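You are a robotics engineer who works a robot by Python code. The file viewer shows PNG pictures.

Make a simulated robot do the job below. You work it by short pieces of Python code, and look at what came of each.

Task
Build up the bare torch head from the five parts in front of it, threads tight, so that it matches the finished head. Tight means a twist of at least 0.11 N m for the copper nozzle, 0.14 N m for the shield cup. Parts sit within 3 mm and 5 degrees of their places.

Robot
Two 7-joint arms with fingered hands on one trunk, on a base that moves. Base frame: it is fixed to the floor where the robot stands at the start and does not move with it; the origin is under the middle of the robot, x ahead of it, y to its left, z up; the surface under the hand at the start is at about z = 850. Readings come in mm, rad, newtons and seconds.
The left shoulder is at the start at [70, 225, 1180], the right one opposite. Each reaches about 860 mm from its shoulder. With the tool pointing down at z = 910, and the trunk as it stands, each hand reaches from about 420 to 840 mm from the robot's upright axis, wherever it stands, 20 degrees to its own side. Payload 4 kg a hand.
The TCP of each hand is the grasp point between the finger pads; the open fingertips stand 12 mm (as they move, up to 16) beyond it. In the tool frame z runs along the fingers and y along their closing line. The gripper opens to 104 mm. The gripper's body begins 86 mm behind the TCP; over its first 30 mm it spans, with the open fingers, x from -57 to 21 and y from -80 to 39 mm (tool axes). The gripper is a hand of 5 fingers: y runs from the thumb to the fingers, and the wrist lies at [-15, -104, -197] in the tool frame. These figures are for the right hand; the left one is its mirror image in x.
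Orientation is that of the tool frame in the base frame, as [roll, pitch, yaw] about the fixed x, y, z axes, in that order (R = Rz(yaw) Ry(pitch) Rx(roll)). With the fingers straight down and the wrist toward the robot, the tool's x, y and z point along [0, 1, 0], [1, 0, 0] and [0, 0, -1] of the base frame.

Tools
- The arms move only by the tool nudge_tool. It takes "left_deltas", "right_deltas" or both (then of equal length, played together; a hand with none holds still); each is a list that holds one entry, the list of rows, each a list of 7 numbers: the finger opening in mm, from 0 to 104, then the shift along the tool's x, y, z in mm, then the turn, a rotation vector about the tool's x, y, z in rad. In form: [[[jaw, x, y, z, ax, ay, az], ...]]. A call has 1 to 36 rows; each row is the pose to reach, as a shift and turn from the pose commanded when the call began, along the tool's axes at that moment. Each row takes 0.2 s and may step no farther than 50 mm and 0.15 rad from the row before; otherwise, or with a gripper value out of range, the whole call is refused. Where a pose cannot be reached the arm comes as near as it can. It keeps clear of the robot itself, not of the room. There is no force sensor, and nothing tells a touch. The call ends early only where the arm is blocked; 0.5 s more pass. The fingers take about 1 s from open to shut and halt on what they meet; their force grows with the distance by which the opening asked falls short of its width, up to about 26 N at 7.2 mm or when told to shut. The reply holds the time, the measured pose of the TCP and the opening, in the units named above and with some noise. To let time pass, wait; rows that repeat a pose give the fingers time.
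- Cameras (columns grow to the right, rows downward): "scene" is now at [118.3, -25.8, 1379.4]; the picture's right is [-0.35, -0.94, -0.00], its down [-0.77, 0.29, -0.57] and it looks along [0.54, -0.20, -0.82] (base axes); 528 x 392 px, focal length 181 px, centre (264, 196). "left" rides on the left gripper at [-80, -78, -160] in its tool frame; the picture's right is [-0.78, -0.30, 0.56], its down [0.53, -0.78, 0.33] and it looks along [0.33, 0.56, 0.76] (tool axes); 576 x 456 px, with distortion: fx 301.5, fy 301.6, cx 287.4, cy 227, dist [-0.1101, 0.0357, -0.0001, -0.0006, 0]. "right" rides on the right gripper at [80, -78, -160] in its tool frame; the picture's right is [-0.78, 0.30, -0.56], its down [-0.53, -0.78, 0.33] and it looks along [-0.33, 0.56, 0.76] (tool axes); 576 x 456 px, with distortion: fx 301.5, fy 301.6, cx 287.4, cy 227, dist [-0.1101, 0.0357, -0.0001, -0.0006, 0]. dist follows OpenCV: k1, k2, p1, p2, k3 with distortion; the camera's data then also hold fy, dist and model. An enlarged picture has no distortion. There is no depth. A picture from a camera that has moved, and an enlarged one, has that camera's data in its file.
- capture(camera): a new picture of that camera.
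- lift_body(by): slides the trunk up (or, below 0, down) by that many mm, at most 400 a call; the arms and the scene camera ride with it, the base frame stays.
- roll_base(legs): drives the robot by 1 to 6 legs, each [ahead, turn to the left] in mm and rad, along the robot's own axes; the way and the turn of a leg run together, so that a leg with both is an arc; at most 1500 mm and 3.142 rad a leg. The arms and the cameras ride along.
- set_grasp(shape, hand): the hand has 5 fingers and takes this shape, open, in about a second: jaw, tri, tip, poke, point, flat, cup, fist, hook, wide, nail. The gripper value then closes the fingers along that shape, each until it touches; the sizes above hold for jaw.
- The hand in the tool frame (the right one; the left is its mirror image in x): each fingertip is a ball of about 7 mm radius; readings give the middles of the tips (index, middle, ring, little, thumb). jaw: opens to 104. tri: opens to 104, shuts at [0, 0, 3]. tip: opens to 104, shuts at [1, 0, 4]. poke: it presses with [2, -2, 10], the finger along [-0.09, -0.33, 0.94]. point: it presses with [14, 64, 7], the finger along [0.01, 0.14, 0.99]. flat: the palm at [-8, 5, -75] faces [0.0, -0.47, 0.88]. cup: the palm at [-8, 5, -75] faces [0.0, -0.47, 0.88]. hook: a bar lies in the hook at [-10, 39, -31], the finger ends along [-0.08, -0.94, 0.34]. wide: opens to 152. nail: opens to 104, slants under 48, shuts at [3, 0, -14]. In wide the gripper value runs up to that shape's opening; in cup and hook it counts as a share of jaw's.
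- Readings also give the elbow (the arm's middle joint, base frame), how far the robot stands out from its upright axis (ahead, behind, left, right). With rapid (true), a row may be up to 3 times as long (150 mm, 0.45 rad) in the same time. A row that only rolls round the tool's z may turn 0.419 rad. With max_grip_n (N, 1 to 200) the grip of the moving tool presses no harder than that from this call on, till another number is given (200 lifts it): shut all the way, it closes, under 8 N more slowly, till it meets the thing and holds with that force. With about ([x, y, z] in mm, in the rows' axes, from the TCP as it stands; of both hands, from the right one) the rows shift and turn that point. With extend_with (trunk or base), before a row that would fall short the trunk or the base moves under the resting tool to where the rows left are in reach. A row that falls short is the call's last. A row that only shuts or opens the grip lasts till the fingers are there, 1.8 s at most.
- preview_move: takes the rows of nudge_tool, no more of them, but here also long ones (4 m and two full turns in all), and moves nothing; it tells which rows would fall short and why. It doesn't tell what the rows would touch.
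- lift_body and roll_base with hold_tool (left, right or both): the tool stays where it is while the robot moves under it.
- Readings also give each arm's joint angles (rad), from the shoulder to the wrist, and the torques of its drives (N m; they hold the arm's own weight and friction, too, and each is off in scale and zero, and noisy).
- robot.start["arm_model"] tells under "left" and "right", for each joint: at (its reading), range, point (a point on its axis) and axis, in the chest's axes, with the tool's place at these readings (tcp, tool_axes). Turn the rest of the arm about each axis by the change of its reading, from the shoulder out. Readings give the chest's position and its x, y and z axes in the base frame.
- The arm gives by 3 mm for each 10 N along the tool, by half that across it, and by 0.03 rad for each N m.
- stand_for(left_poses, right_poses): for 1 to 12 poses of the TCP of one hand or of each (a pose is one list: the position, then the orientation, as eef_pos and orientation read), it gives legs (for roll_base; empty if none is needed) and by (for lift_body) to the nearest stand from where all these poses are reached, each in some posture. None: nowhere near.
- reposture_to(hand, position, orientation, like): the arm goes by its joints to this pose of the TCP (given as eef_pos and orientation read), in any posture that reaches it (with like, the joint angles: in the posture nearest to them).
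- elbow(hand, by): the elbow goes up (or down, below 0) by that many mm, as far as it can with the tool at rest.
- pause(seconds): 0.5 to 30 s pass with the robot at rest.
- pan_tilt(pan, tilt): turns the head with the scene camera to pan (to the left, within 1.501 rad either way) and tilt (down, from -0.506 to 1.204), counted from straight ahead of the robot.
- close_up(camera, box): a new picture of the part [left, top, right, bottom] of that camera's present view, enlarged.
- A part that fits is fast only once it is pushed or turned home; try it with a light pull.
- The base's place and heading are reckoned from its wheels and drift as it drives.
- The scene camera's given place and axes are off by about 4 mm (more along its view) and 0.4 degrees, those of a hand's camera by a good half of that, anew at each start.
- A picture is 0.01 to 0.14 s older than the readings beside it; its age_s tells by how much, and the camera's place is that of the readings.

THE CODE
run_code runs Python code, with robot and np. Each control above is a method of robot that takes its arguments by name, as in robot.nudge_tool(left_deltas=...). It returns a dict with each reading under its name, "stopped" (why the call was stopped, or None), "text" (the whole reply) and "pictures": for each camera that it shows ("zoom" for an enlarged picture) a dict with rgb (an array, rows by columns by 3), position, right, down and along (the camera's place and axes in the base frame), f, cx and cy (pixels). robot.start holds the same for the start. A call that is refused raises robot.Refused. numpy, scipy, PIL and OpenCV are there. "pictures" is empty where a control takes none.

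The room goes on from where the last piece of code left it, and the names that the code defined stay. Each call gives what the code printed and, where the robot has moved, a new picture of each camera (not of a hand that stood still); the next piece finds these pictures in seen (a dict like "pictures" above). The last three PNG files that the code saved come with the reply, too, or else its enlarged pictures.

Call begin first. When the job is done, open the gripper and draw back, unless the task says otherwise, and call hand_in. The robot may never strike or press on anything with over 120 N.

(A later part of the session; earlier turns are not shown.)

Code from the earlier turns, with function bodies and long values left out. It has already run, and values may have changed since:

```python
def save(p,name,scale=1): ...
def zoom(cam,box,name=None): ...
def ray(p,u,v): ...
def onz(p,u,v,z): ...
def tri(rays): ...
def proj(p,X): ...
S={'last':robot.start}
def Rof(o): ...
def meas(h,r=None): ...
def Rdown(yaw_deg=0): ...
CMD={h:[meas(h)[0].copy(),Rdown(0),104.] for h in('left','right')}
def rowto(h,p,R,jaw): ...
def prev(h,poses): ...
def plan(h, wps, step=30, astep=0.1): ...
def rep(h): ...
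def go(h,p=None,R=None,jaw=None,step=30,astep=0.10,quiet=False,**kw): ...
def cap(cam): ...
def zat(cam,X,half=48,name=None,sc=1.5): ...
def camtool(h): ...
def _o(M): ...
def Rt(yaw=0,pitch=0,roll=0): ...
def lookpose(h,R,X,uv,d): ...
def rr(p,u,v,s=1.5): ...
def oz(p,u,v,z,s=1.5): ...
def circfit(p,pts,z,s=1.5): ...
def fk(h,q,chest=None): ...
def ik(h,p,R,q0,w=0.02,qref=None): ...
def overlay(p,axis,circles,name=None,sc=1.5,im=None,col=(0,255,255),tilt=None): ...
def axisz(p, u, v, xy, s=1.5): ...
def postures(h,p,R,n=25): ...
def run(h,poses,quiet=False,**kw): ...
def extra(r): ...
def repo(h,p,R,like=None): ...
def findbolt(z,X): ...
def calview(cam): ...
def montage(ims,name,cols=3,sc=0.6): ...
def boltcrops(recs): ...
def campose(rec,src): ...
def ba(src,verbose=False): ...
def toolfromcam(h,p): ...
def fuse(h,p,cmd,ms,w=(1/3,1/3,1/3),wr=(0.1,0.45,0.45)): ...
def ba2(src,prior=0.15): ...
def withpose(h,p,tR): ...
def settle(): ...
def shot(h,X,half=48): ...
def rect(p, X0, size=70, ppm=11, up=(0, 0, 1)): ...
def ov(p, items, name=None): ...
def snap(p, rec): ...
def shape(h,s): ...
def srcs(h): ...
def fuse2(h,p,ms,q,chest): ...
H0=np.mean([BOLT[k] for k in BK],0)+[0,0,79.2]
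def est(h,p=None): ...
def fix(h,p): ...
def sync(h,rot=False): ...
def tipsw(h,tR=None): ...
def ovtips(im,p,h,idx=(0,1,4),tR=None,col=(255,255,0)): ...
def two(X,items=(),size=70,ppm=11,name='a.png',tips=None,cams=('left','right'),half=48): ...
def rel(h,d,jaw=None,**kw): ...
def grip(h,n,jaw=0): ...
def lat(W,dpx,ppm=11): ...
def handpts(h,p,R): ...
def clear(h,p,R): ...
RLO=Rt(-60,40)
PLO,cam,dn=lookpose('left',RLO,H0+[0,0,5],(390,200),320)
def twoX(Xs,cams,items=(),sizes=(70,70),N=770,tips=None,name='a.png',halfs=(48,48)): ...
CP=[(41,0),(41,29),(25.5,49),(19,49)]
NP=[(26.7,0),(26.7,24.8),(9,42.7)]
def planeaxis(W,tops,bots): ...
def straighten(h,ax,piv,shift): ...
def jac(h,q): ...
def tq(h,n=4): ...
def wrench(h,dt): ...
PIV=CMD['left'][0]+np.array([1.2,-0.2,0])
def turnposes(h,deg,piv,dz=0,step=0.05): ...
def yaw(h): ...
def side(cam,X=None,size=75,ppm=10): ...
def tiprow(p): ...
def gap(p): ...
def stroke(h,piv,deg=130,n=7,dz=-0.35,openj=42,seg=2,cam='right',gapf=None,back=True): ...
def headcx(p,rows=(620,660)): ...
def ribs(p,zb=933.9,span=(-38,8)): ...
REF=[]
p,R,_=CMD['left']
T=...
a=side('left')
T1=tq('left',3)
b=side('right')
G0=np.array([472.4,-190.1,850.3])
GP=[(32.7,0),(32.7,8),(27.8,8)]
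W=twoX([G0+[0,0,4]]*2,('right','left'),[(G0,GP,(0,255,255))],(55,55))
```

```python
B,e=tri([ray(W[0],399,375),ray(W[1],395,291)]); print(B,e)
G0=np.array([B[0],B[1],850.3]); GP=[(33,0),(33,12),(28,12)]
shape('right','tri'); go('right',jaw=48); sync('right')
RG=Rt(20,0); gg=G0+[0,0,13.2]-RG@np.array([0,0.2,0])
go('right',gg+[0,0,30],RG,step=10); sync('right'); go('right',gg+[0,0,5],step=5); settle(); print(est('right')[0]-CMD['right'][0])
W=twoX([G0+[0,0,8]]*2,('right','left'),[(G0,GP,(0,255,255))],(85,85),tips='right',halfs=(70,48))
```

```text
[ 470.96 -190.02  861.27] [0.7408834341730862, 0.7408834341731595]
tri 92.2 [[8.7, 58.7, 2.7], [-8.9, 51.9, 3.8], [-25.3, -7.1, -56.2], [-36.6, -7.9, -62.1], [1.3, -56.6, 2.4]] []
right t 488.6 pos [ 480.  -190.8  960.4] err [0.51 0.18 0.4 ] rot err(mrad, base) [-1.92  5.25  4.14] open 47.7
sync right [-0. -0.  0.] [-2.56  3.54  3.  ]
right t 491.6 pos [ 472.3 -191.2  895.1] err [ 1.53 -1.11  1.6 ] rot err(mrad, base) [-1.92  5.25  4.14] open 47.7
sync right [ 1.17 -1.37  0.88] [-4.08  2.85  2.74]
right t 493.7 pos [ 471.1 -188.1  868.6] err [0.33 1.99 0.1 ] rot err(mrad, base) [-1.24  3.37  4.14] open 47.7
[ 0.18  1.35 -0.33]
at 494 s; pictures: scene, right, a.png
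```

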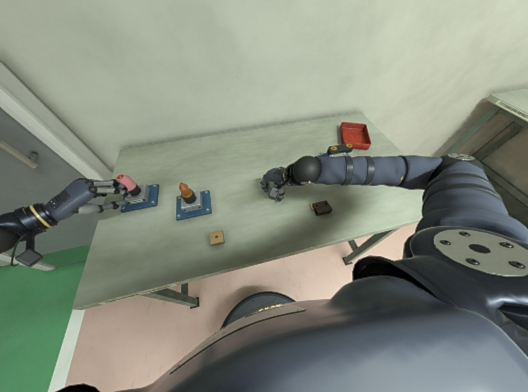

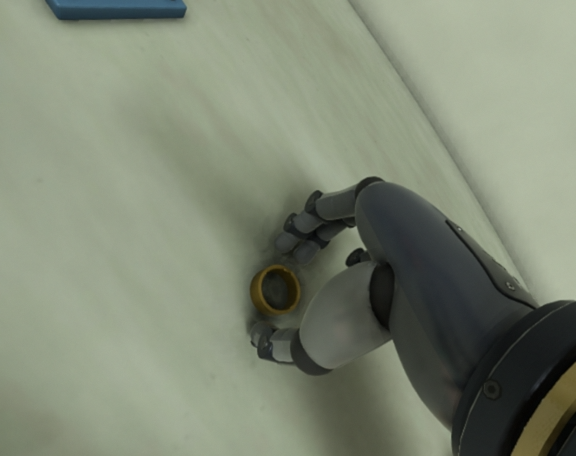

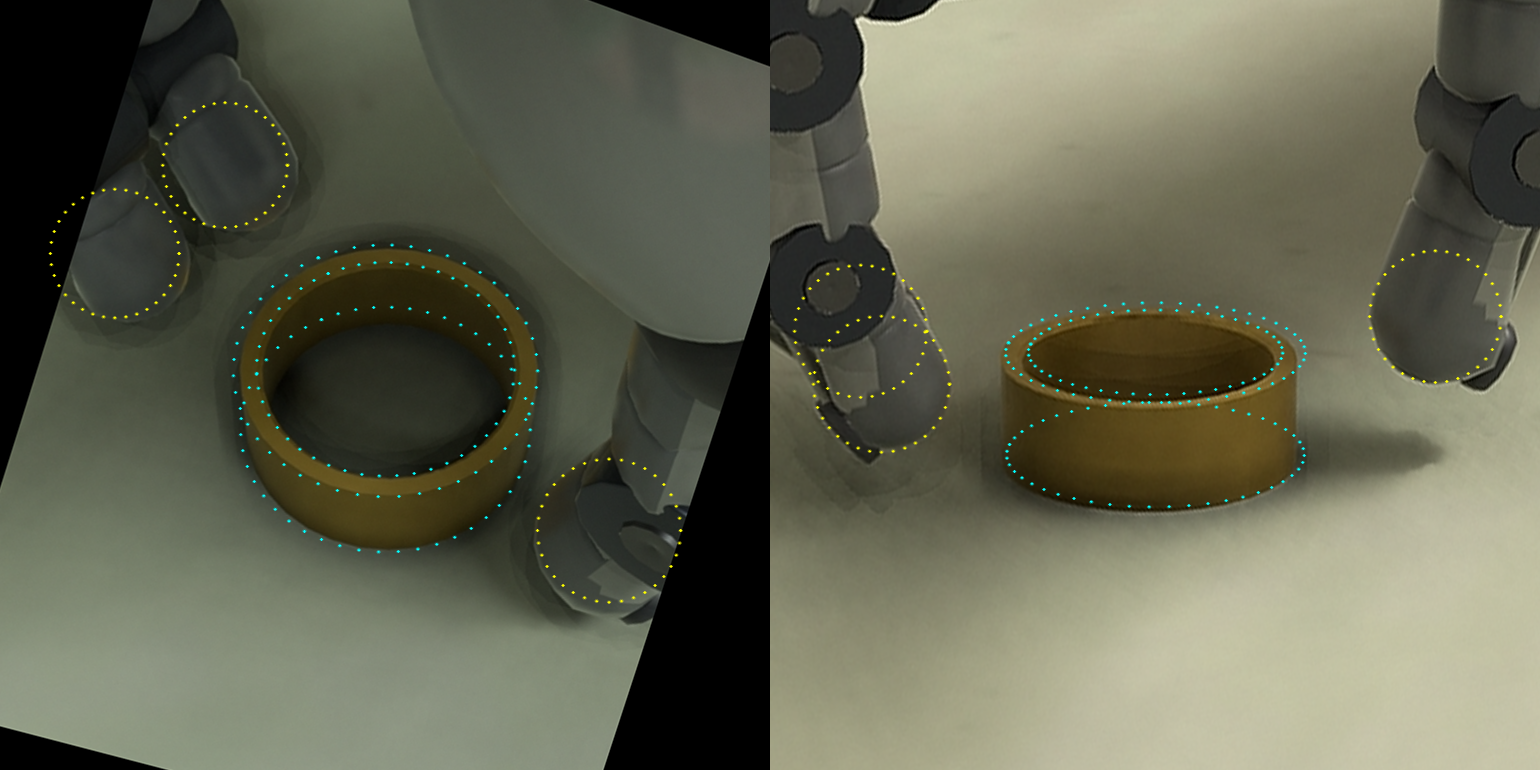

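```python
rel('right',[0,-1.0,-2],jaw=40); T0=tq('right',2)
for i in range(7):
    rel('right',[0,0,-0.8],quiet=True); T=tq('right',2); w=wrench('right',T-T0); print(CMD['right'][0],est('right')[0],w)
    if w[2]<-1.5: break
rel('right',[0,0,0.5],quiet=True)
grip('right',5)
rel('right',[0,0,18],step=3); settle()
W=twoX([G0+[0,0,24]]*2,('right','left'),[(G0+[0,0,17],GP,(0,255,255))],(85,85),halfs=(70,48))
```

```text
right t 494.9 pos [ 469.7 -188.2  866.2] err [-1.07  2.89 -0.3 ] rot err(mrad, base) [-1.92  5.25  4.14] open 42.7
[ 470.77 -191.09  865.7 ] [ 471.19 -189.67  866.14] [ 0.46  0.35 -0.32 -0.05  0.03 -0.01]
[ 470.77 -191.09  864.9 ] [ 471.17 -190.05  864.47] [ 0.13 -0.26  0.47  0.05  0.09  0.05]
[ 470.77 -191.09  864.1 ] [ 470.   -189.69  863.49] [ 0.13  0.05  0.48 -0.03  0.09  0.  ]
[ 470.77 -191.09  863.3 ] [ 470.   -189.7   863.49] [-0.27 -0.08  0.35  0.   -0.    0.01]
[ 470.77 -191.09  862.5 ] [ 470.55 -189.01  863.11] [ 0.04 -0.01  0.39 -0.01  0.03 -0.01]
[ 470.77 -191.09  861.7 ] [ 470.01 -188.56  862.68] [-0.79 -0.1  -1.97  0.1   0.09  0.11]
right t 506.8 pos [ 469.9 -187.9  863.4] err [-0.87  3.19  1.2 ] rot err(mrad, base) [-1.24  3.37  4.14] open 25.5
26.8 [[8.6, 18.3, 3.9], [-9.0, 19.0, 3.7], [-24.2, -6.5, -60.0], [-37.5, -6.6, -65.2], [-0.5, -24.0, 2.6]]
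right t 508.9 pos [ 470.4 -189.7  880. ] err [-0.37  1.39 -0.2 ] rot err(mrad, base) [-1.92  5.25  4.14] open 26.3
at 509 s; pictures: scene, right, a.png
```

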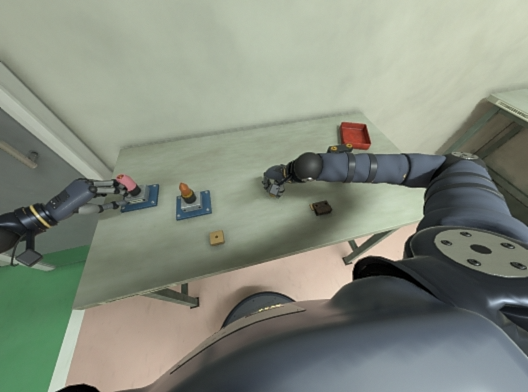

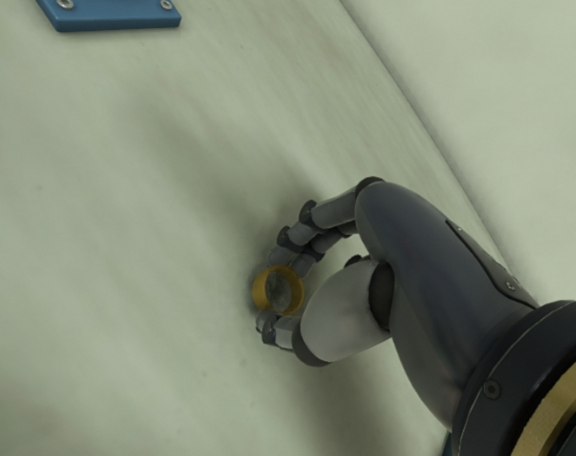

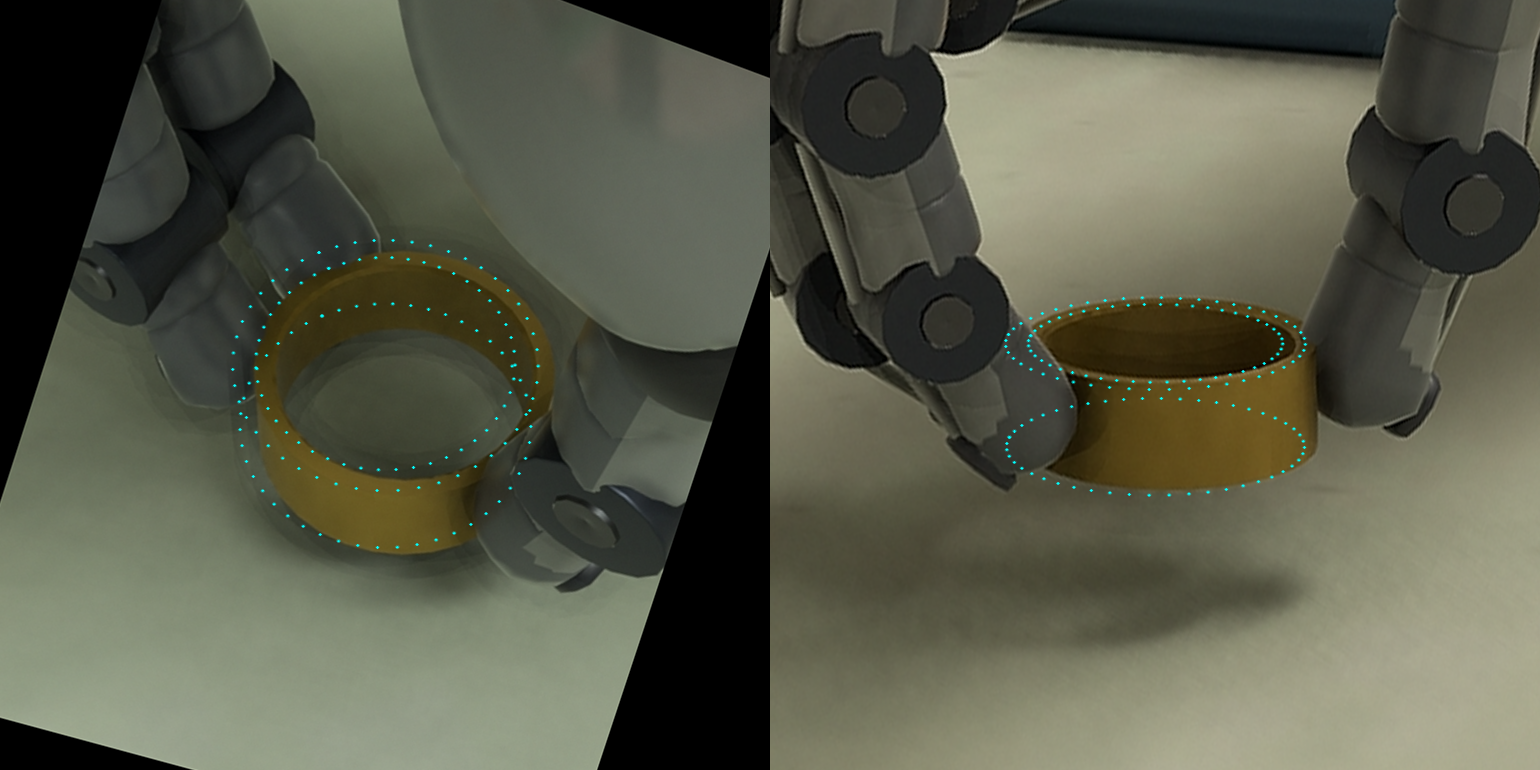

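```python
rel('right',[0,0,140],step=12)
RG2=Rt(55,0); tgt=np.array([H0[0],H0[1],976.5+5+13])-RG2@np.array([0,-1.5,0])
go('right',tgt+[0,0,25],RG2,step=15,astep=0.06); go('right',tgt,step=6); sync('right'); print(S['last']['right_joint angles'])
W=two(H0+[0,0,38],[(H0+[0,0,39.7],GP,(0,255,255))],size=70,ppm=11,cams=('right','left'),half=56)
```

```text
right t 512.3 pos [ 470.2 -189.6 1021.1] err [-0.57  1.49  0.9 ] rot err(mrad, base) [-1.24  3.37  4.14] open 24.8
right t 516.8 pos [ 532.4   97.9 1017.5] err [-2.69  3.54 -2.  ] rot err(mrad, base) [1.06 0.48 1.27] open 24.8
right t 518.2 pos [534.4  96.5 992.1] err [-0.69  2.14 -2.4 ] rot err(mrad, base) [-5.9   6.56  3.28] open 24.8
sync right [-1.26  1.69 -2.31] [-5.11  3.96  3.65]
[1.358, 0.248, -1.332, 1.599, 1.145, -1.157, 0.37]
at 519 s; pictures: scene, right, a.png
```

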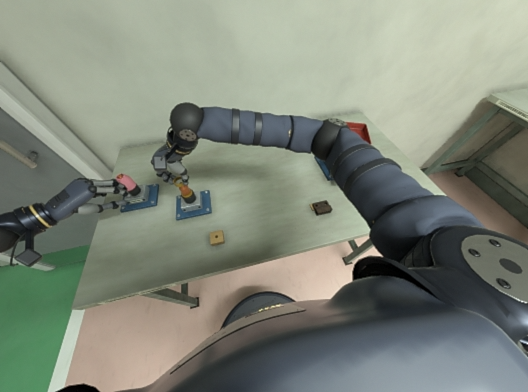

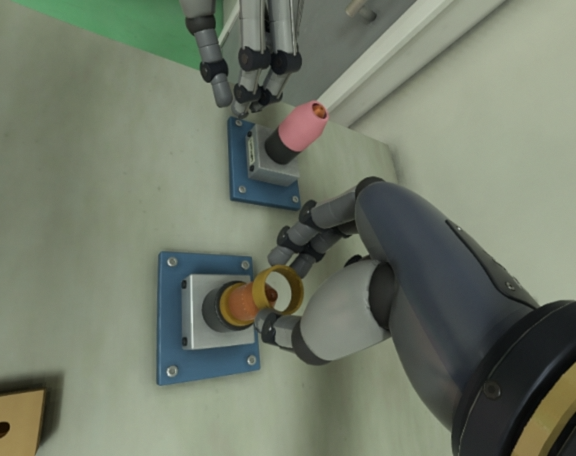

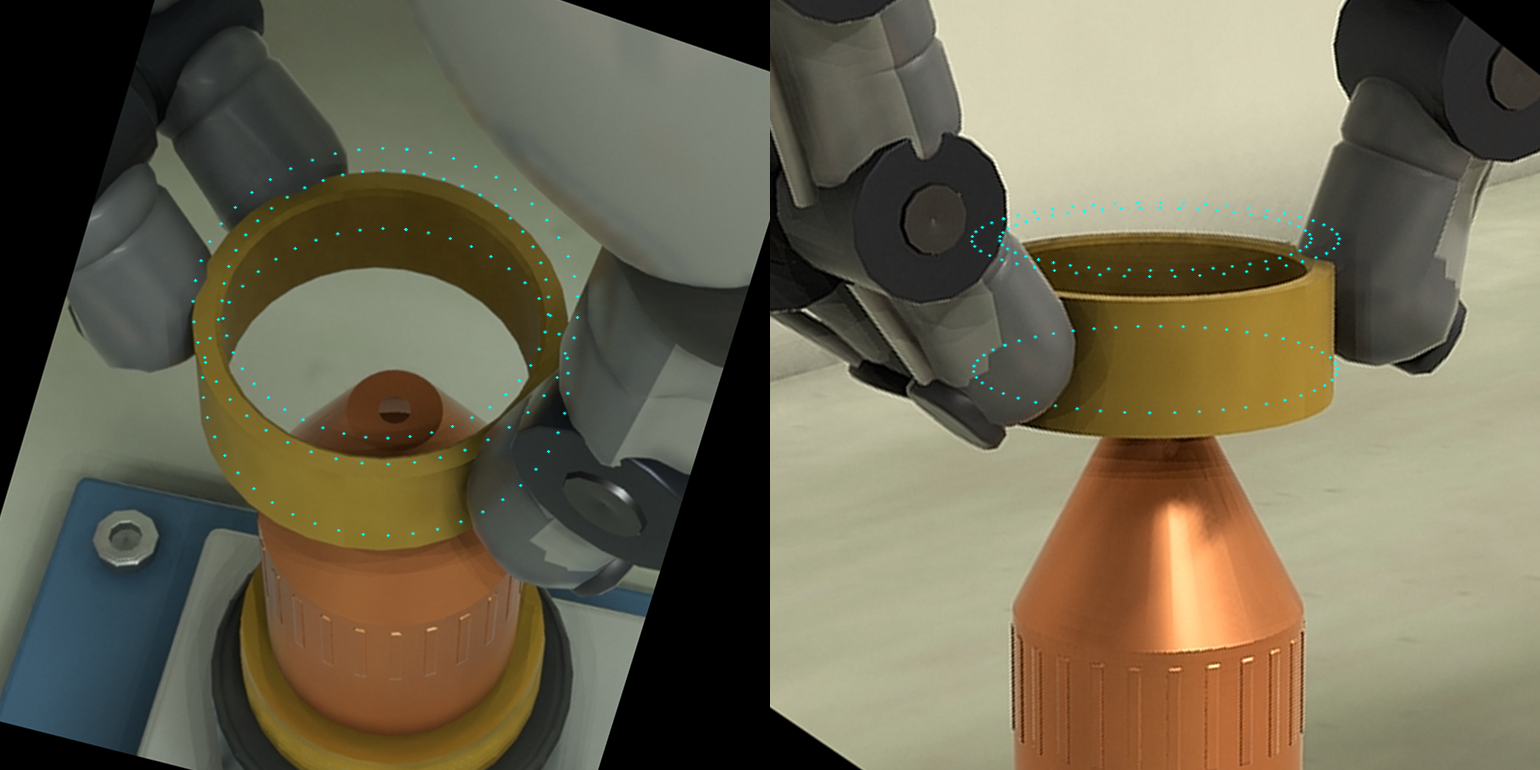

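```python
d=lat(W,[-11,-4],11); print(d)
rel('right',[-d[0],-d[1],-17],step=3); T0=tq('right',2)
W=two(H0+[0,0,22],[],size=70,ppm=11,cams=('right','left'),half=56)
```

```text
[-0.18  0.99]
right t 520.1 pos [534.8  95.6 975.2] err [0.8  0.53 0.01] rot err(mrad, base) [-5.9   6.56  3.28] open 24.8
at 521 s; pictures: scene, right, a.png
```

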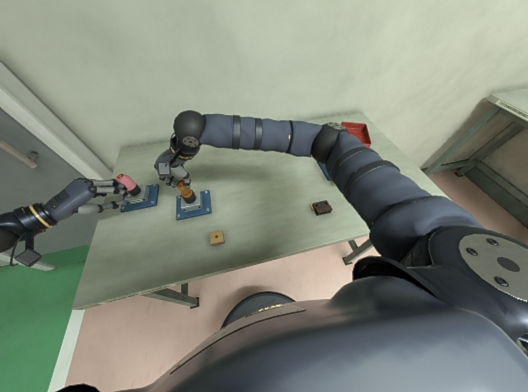

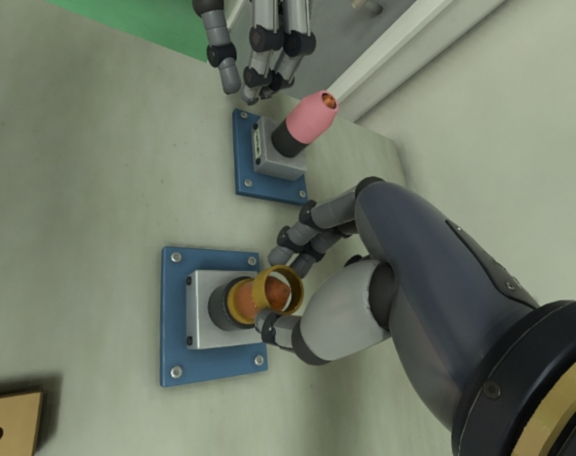

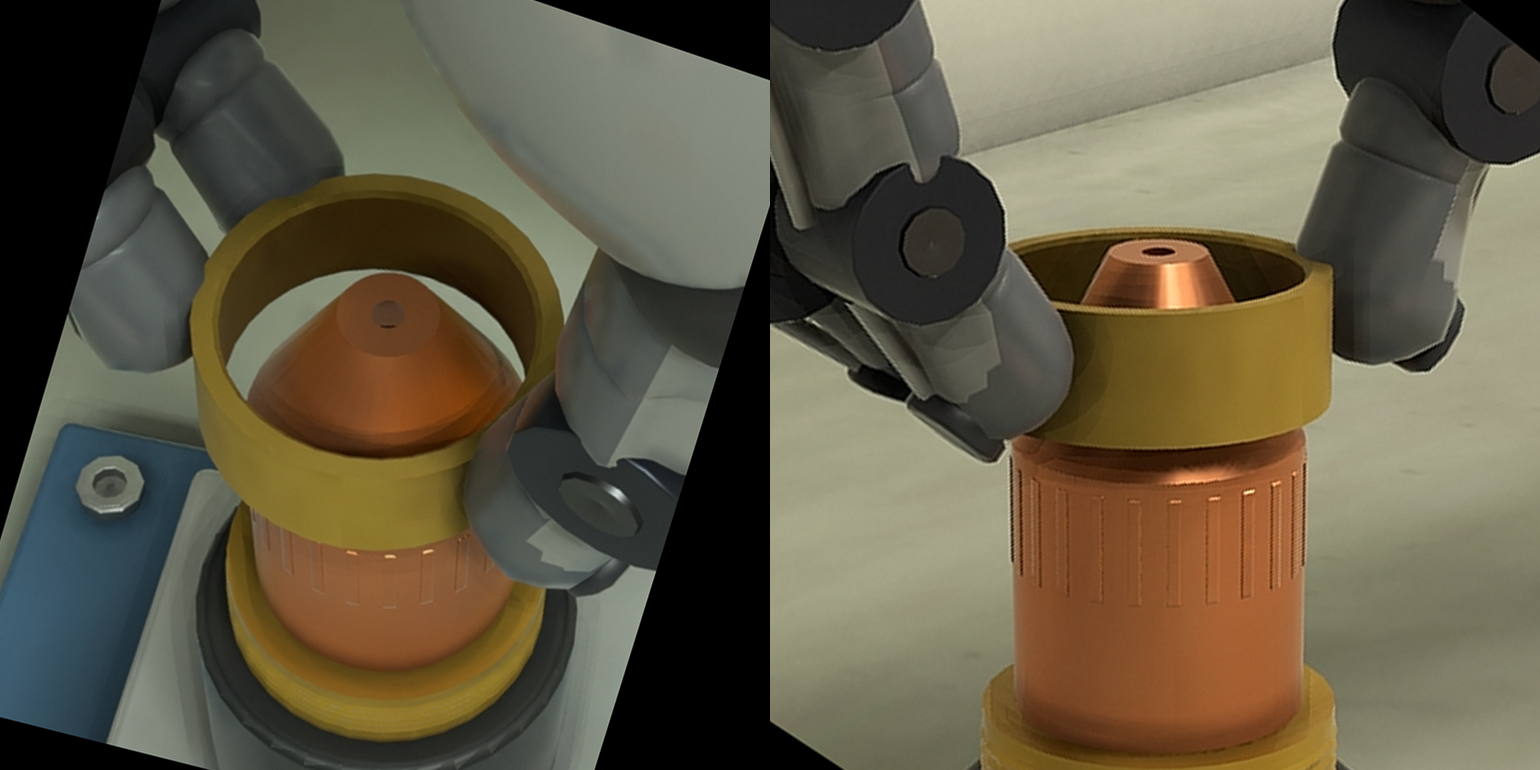

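```python
d=lat(W,[-7,-6],11); print(d)
rel('right',[-d[0],-d[1],-1],quiet=True)
for i in range(12):
    rel('right',[0,0,-3 if i<8 else -1.2],step=1.5,quiet=True); T=tq('right',2); w=wrench('right',T-T0); print(CMD['right'][0],est('right')[0],w)
    if w[2]<-2.5: break
W=two(H0+[0,0,8],[],size=70,ppm=11,cams=('right','left'),half=56)
```

```text
[0.23 0.67]
[533.77  94.4  971.19] [533.35  94.86 971.96] [ 0.31  0.34 -0.18 -0.02  0.05  0.04]
[533.77  94.4  968.19] [534.66  95.01 969.4 ] [ 0.09 -0.37  0.25  0.06  0.03  0.04]
[533.77  94.4  965.19] [533.77  95.35 966.28] [ 0.1  -0.08  0.03  0.06  0.04  0.05]
[533.77  94.4  962.19] [534.24  95.37 963.3 ] [-0.06  0.02  0.02  0.02 -0.    0.03]
[533.77  94.4  959.19] [533.46  94.51 960.55] [ 0.09  0.2  -0.09 -0.02  0.01  0.05]
[533.77  94.4  956.19] [532.8   95.23 957.86] [-0.55 -0.16  0.12  0.08 -0.    0.04]
[533.77  94.4  953.19] [533.15  95.   953.24] [-0.12 -0.45 -0.12  0.12 -0.02  0.06]
[533.77  94.4  950.19] [533.58  94.81 949.86] [-0.48 -0.18  0.08  0.04 -0.06  0.02]
[533.77  94.4  948.99] [534.07  95.51 948.77] [-0.36  0.06 -0.03  0.01 -0.04  0.  ]
[533.77  94.4  947.79] [533.02  94.29 948.71] [-1.07 -0.13 -0.17  0.03 -0.01  0.04]
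[533.77  94.4  946.59] [533.36  95.21 947.07] [-0.59 -0.02  0.21  0.05 -0.06  0.01]
[533.77  94.4  945.39] [533.6   94.58 946.09] [-0.39  0.14 -0.73  0.04 -0.03  0.03]
at 541 s; pictures: scene, right, a.png
```

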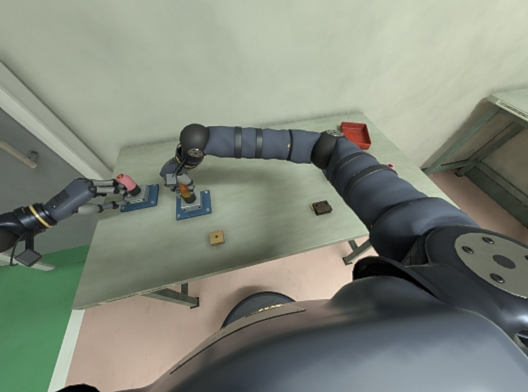

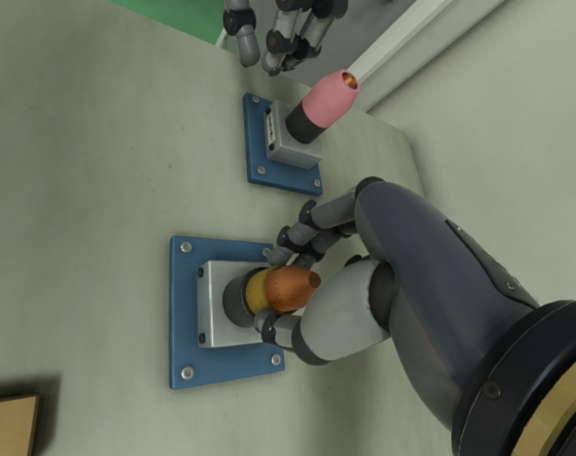

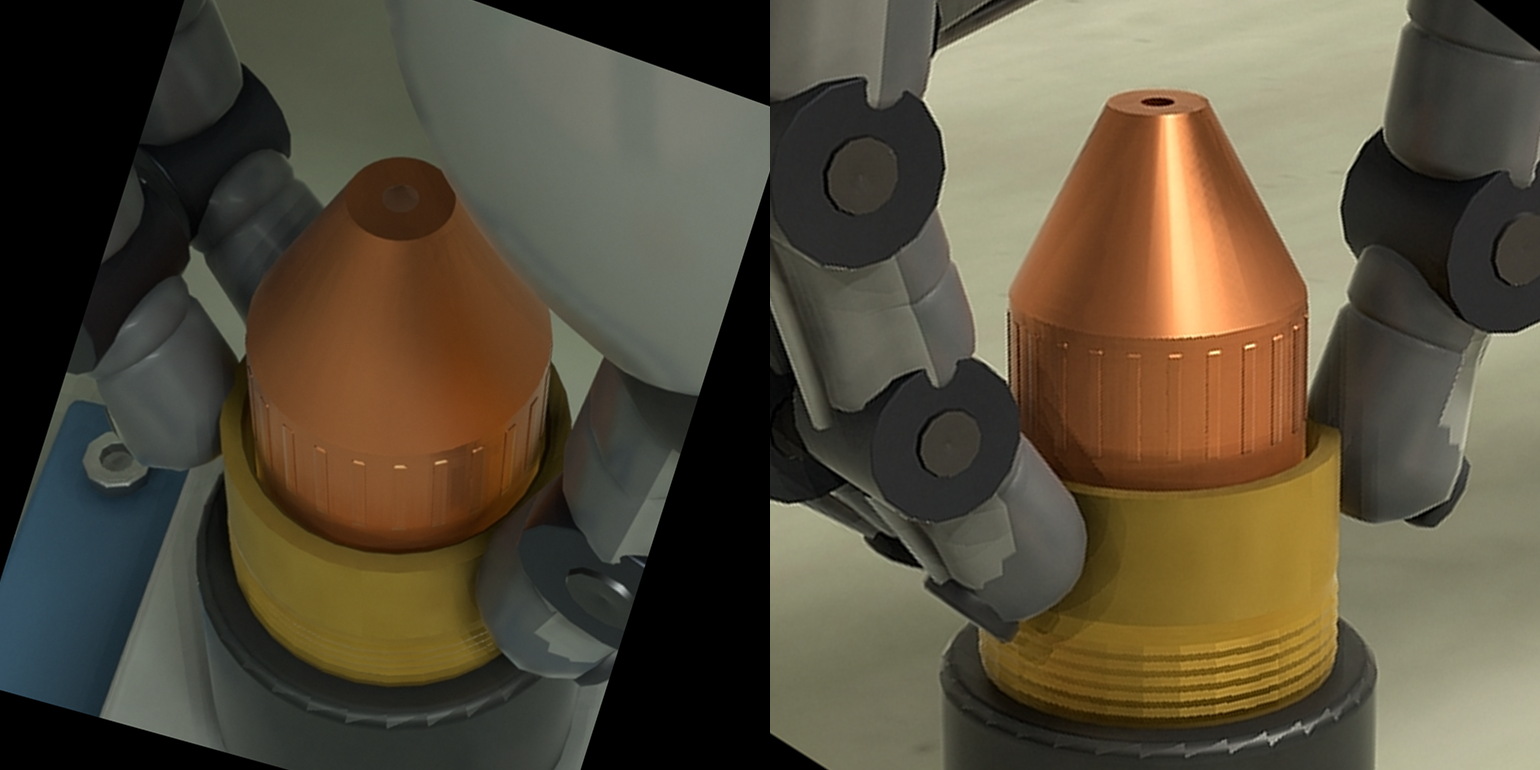

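```python
rel('right',[0,0,-1.0],quiet=True); T=tq('right',2); print(wrench('right',T-T0))
rel('right',[0,0,0.6],quiet=True); go('right',jaw=50); settle(); rel('right',[0,0,65],step=6); settle()
W=two(H0+[0,0,8],[(H0+[0,0,-8],GP,(0,255,255))],size=70,ppm=11,cams=('right','left'),half=56)
```

```text
[-0.22  0.46 -2.38  0.03 -0.06  0.03]
right t 543.9 pos [533.2  93.7 945.4] err [-0.57 -0.7   0.41] rot err(mrad, base) [-4.83  4.59  3.28] open 49.0
right t 547.0 pos [ 533.    94.7 1011.1] err [-0.77  0.3   1.11] rot err(mrad, base) [-4.34  1.81  4.27] open 49.5
at 548 s; pictures: scene, right, a.png
```

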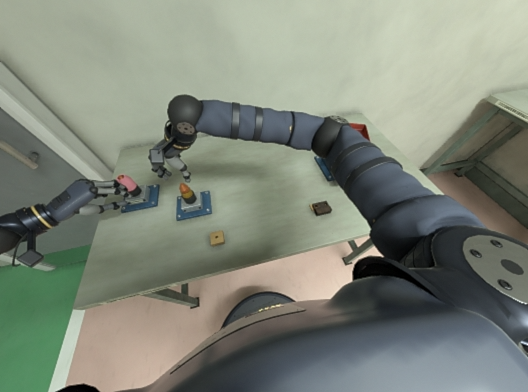

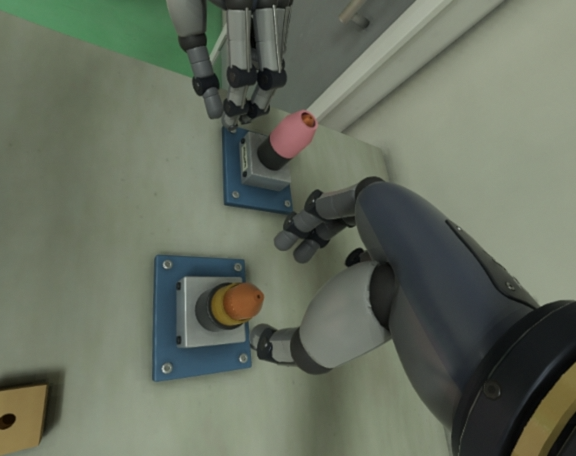

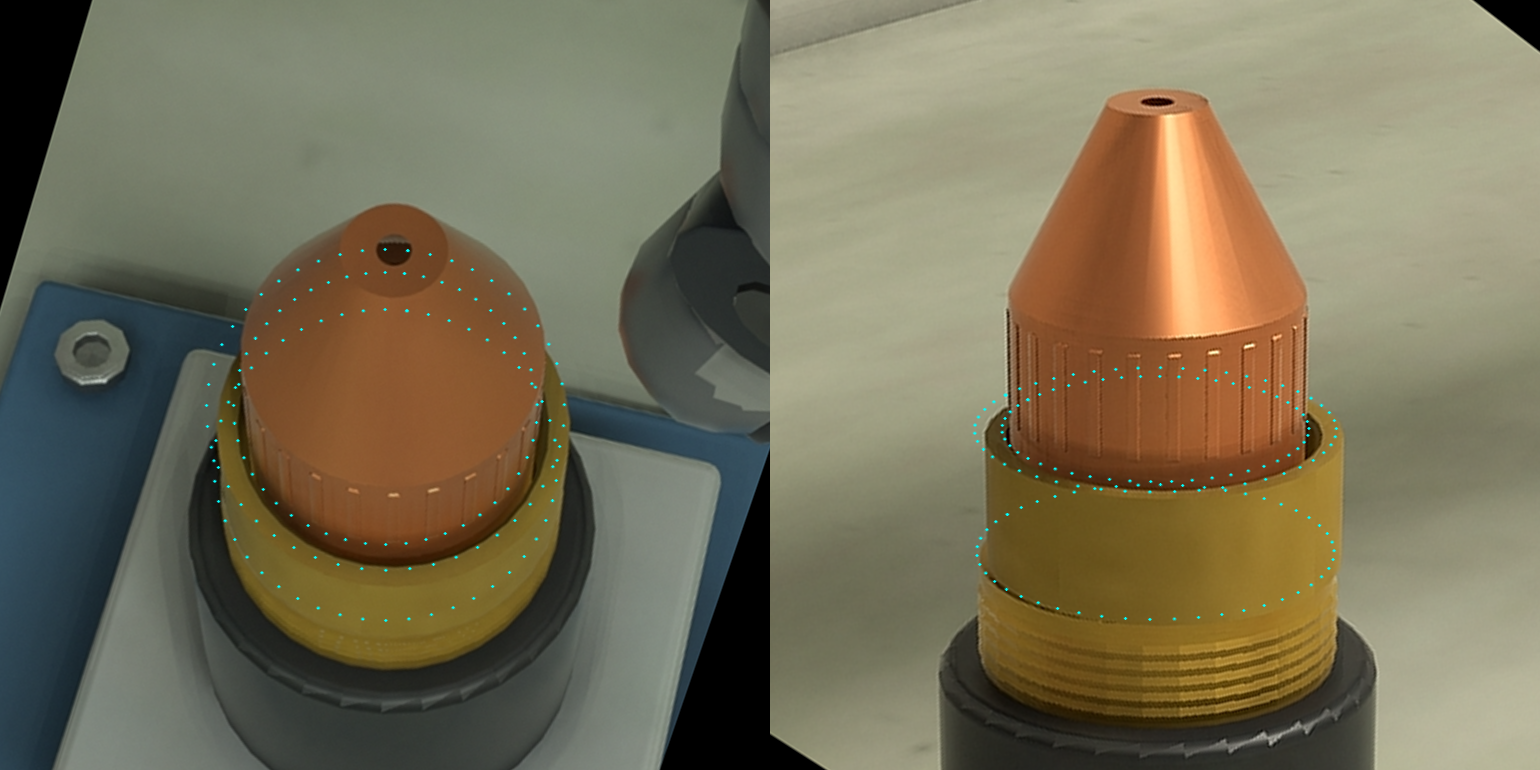

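```python
rel('right',[0,0,40]); go('right',[500,-200,1060],Rt(20,0),jaw=60); go('right',[450,-480,1050],Rt(-5,0)); print(S['last']['right_joint angles'])
C0=np.array([414,-662,850.3])
go('right',[430,-640,1020],Rt(-20,0)); sync('right'); print(S['last']['right_joint angles'])
W=twoX([C0+[0,0,25]]*2,('right','left'),[(C0,CP,(0,255,255))],(80,120))
```

```text
right t 548.3 pos [ 534.    94.9 1050.1] err [0.23 0.5  0.11] rot err(mrad, base) [-3.19  3.45  2.27] open 49.5
right t 550.8 pos [ 500.4 -198.9 1061.8] err [0.4 1.1 1.8] rot err(mrad, base) [ 1.83 -2.09  5.14] open 59.0
right t 553.4 pos [ 452.3 -480.2 1054.5] err [ 2.3 -0.2  4.5] rot err(mrad, base) [-0.22 -2.58  3.47] open 59.1
[1.25, 1.716, -1.115, 1.984, 1.419, -1.079, 0.421]
right t 555.2 pos [ 431.4 -639.4 1023.4] err [1.4 0.6 3.4] rot err(mrad, base) [-0.06  2.78  4.27] open 59.1
sync right [1.78 0.75 3.5 ] [-1.63  1.98  3.81]
[1.168, 1.784, -1.19, 1.616, 1.506, -0.922, 0.243]
at 556 s; pictures: scene, right, a.png
```

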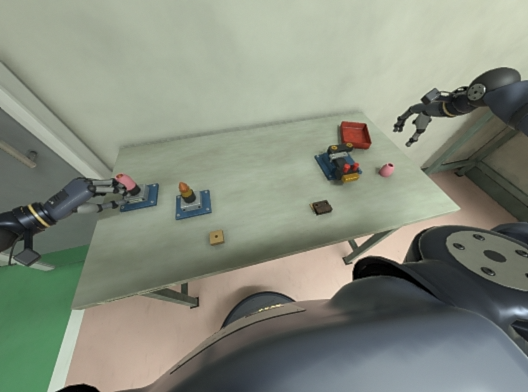

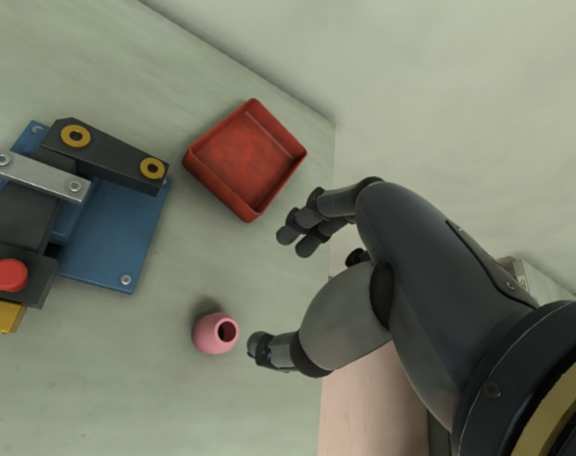

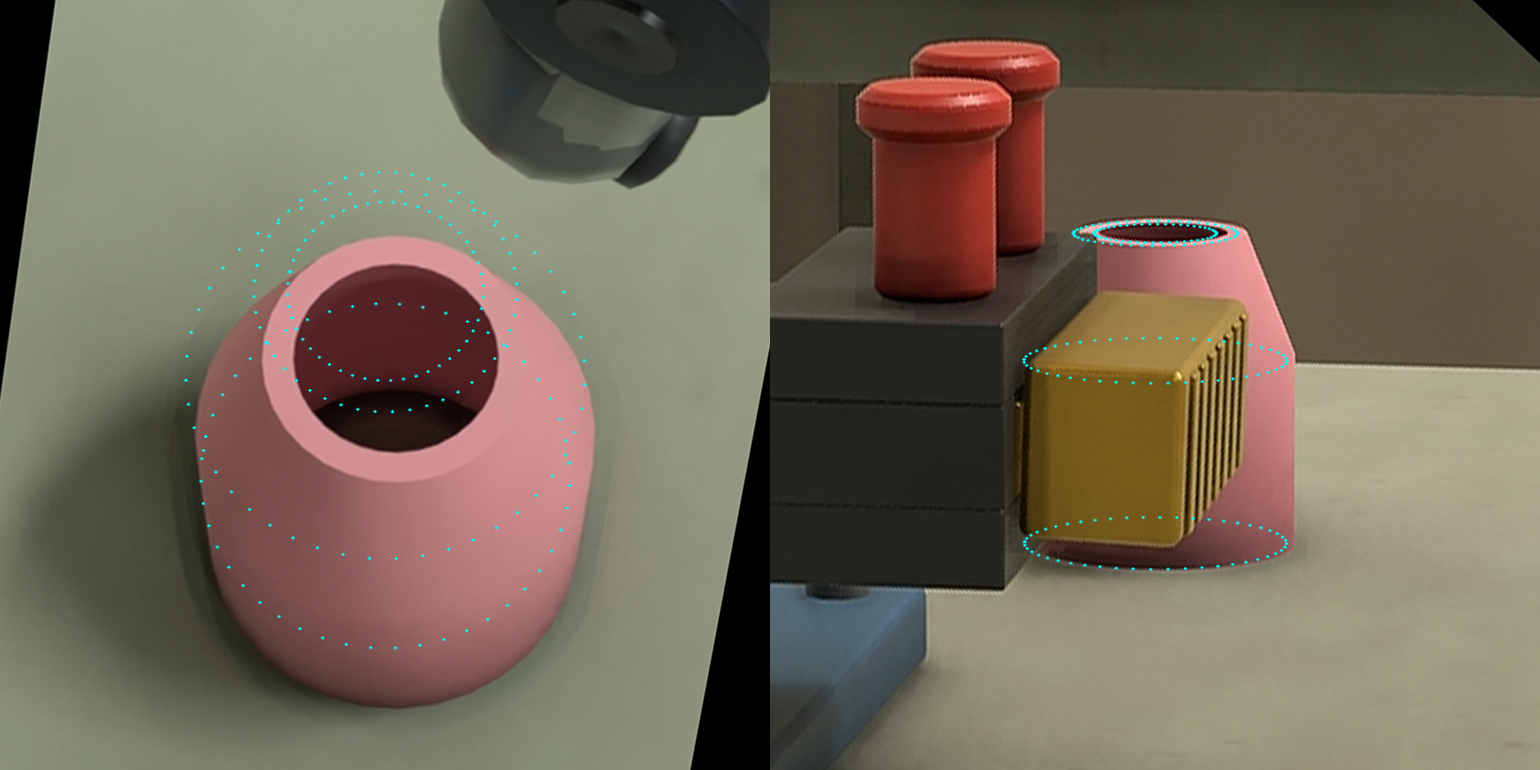

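```python
B=onz(W[0],396,358,899.3); print(B); C0=np.array([B[0],B[1],850.3])
RC=Rt(-20,0); gc=C0+[0,0,21.5+3.7]-RC@np.array([0,-1.0,0])
go('right',gc+[0,0,70],RC,step=12); sync('right')
W=twoX([C0+[0,0,25]]*2,('right','left'),[(C0,CP,(0,255,255))],(90,120),name='b.png',halfs=(60,48))
go('right',gc+[0,0,22],RC,step=6); settle(); print(est('right')[0]-CMD['right'][0])
W=twoX([C0+[0,0,25]]*2,('right','left'),[(C0,CP,(0,255,255))],(100,120),tips='right',halfs=(80,48))
```

```text
[ 411.47 -655.18  899.3 ]
right t 558.2 pos [ 412.3 -656.1  947.4] err [-0.11 -0.58  1.9 ] rot err(mrad, base) [-0.06  2.78  4.27] open 59.1
sync right [-0.42 -0.88  1.5 ] [-2.03  2.97  3.77]
right t 560.9 pos [ 414.5 -654.1  896. ] err [ 2.09  1.42 -1.5 ] rot err(mrad, base) [-0.06  2.78  4.27] open 59.1
[ 1.88  2.14 -1.99]
at 561 s; pictures: scene, right, b.png, a.png
```

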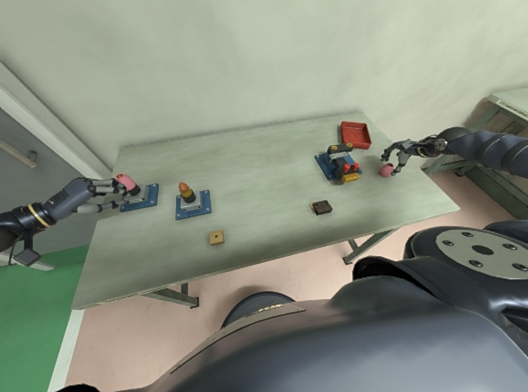

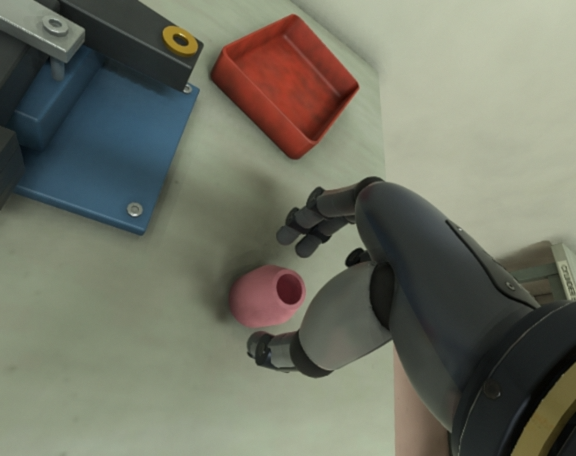

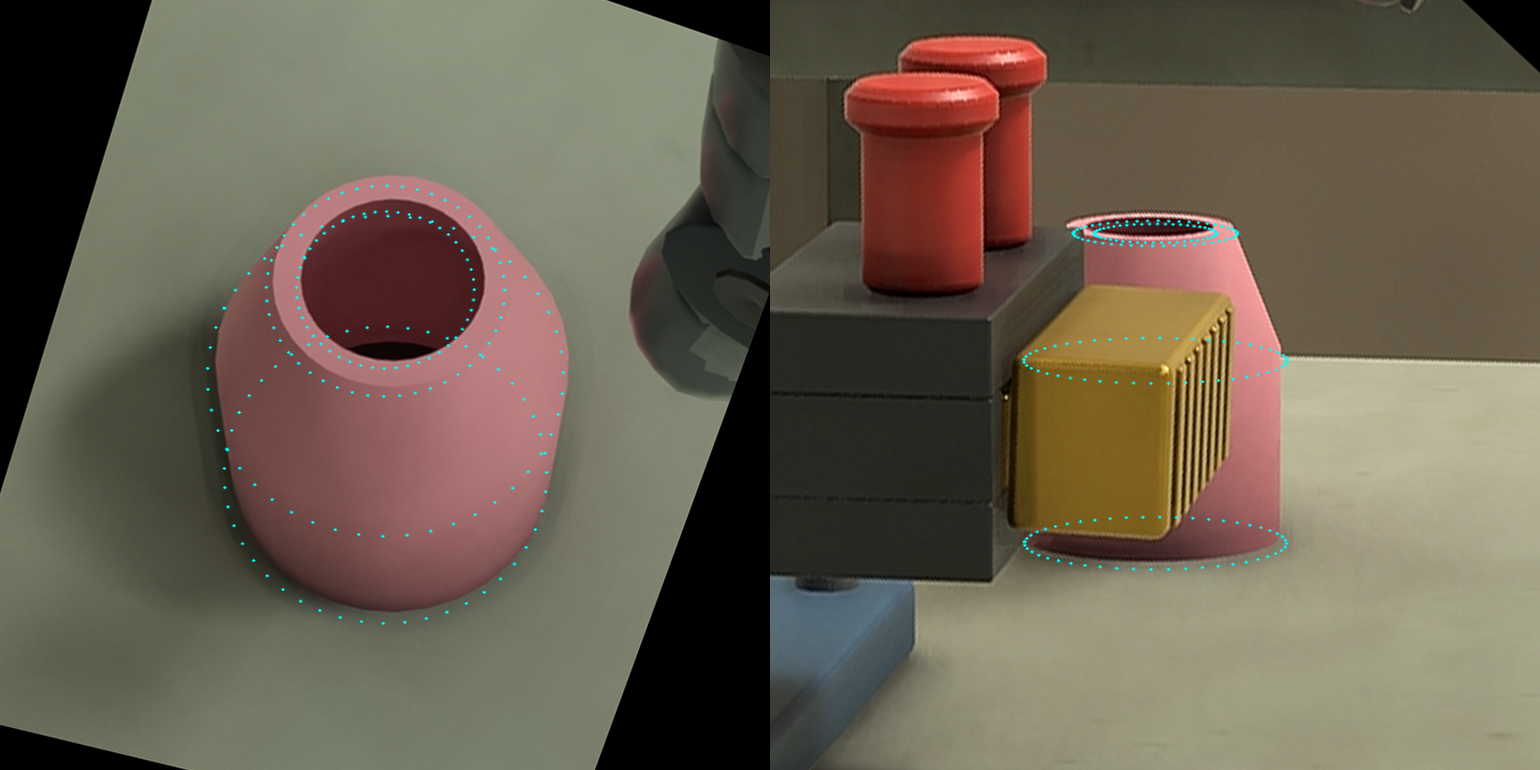

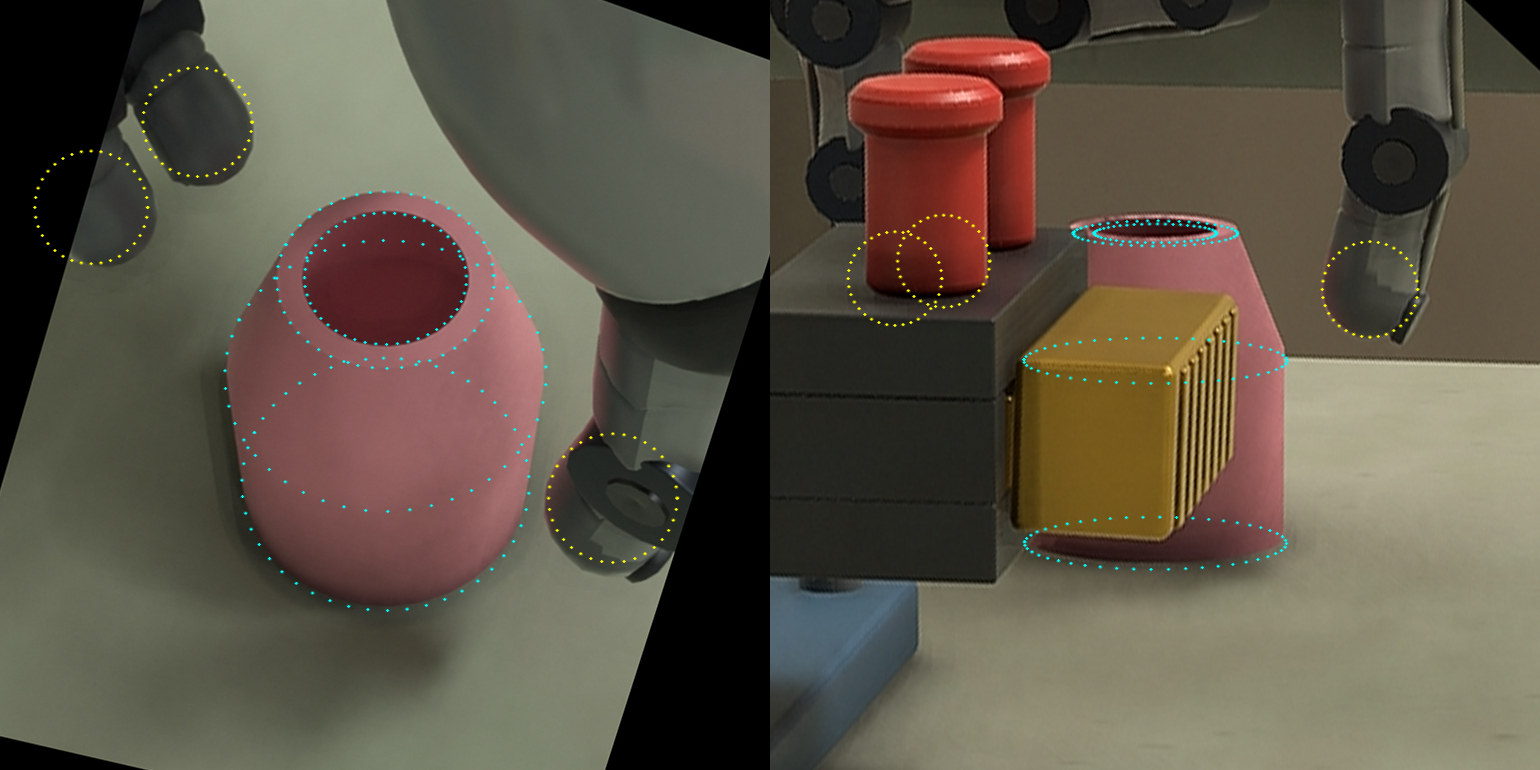

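```python
go('right',gc+[-1.6,-1.8,1.5],RC,step=5); settle(); print(est('right')[0]-gc)
go('right',jaw=47,quiet=True); settle(); print(est('right')[0]-gc)
grip('right',7)
rel('right',[0,0,20],step=4); settle()
W=twoX([C0+[0,0,45]]*2,('right','left'),[(C0+[0,0,19],CP,(0,255,255))],(100,120),halfs=(80,48))
```

```text
right t 562.7 pos [ 410.6 -656.   875.1] err [-0.21  1.32 -1.9 ] rot err(mrad, base) [-0.06  2.78  4.27] open 59.1
[-1.26 -0.77  0.35]
[-1.03 -0.82  0.66]
right t 566.1 pos [ 411.  -656.1  875.3] err [ 0.19  1.22 -1.7 ] rot err(mrad, base) [-0.06  2.78  4.27] open 35.5
35.5 [[8.5, 23.3, 4.4], [-8.8, 24.0, 4.0], [-25.3, -5.9, -63.2], [-36.8, -7.9, -67.8], [-0.4, -24.2, 3.1]]
right t 568.1 pos [ 410.7 -657.5  895.2] err [-0.11 -0.18 -1.8 ] rot err(mrad, base) [-0.06  2.78  4.27] open 35.5
at 569 s; pictures: scene, right, a.png
```

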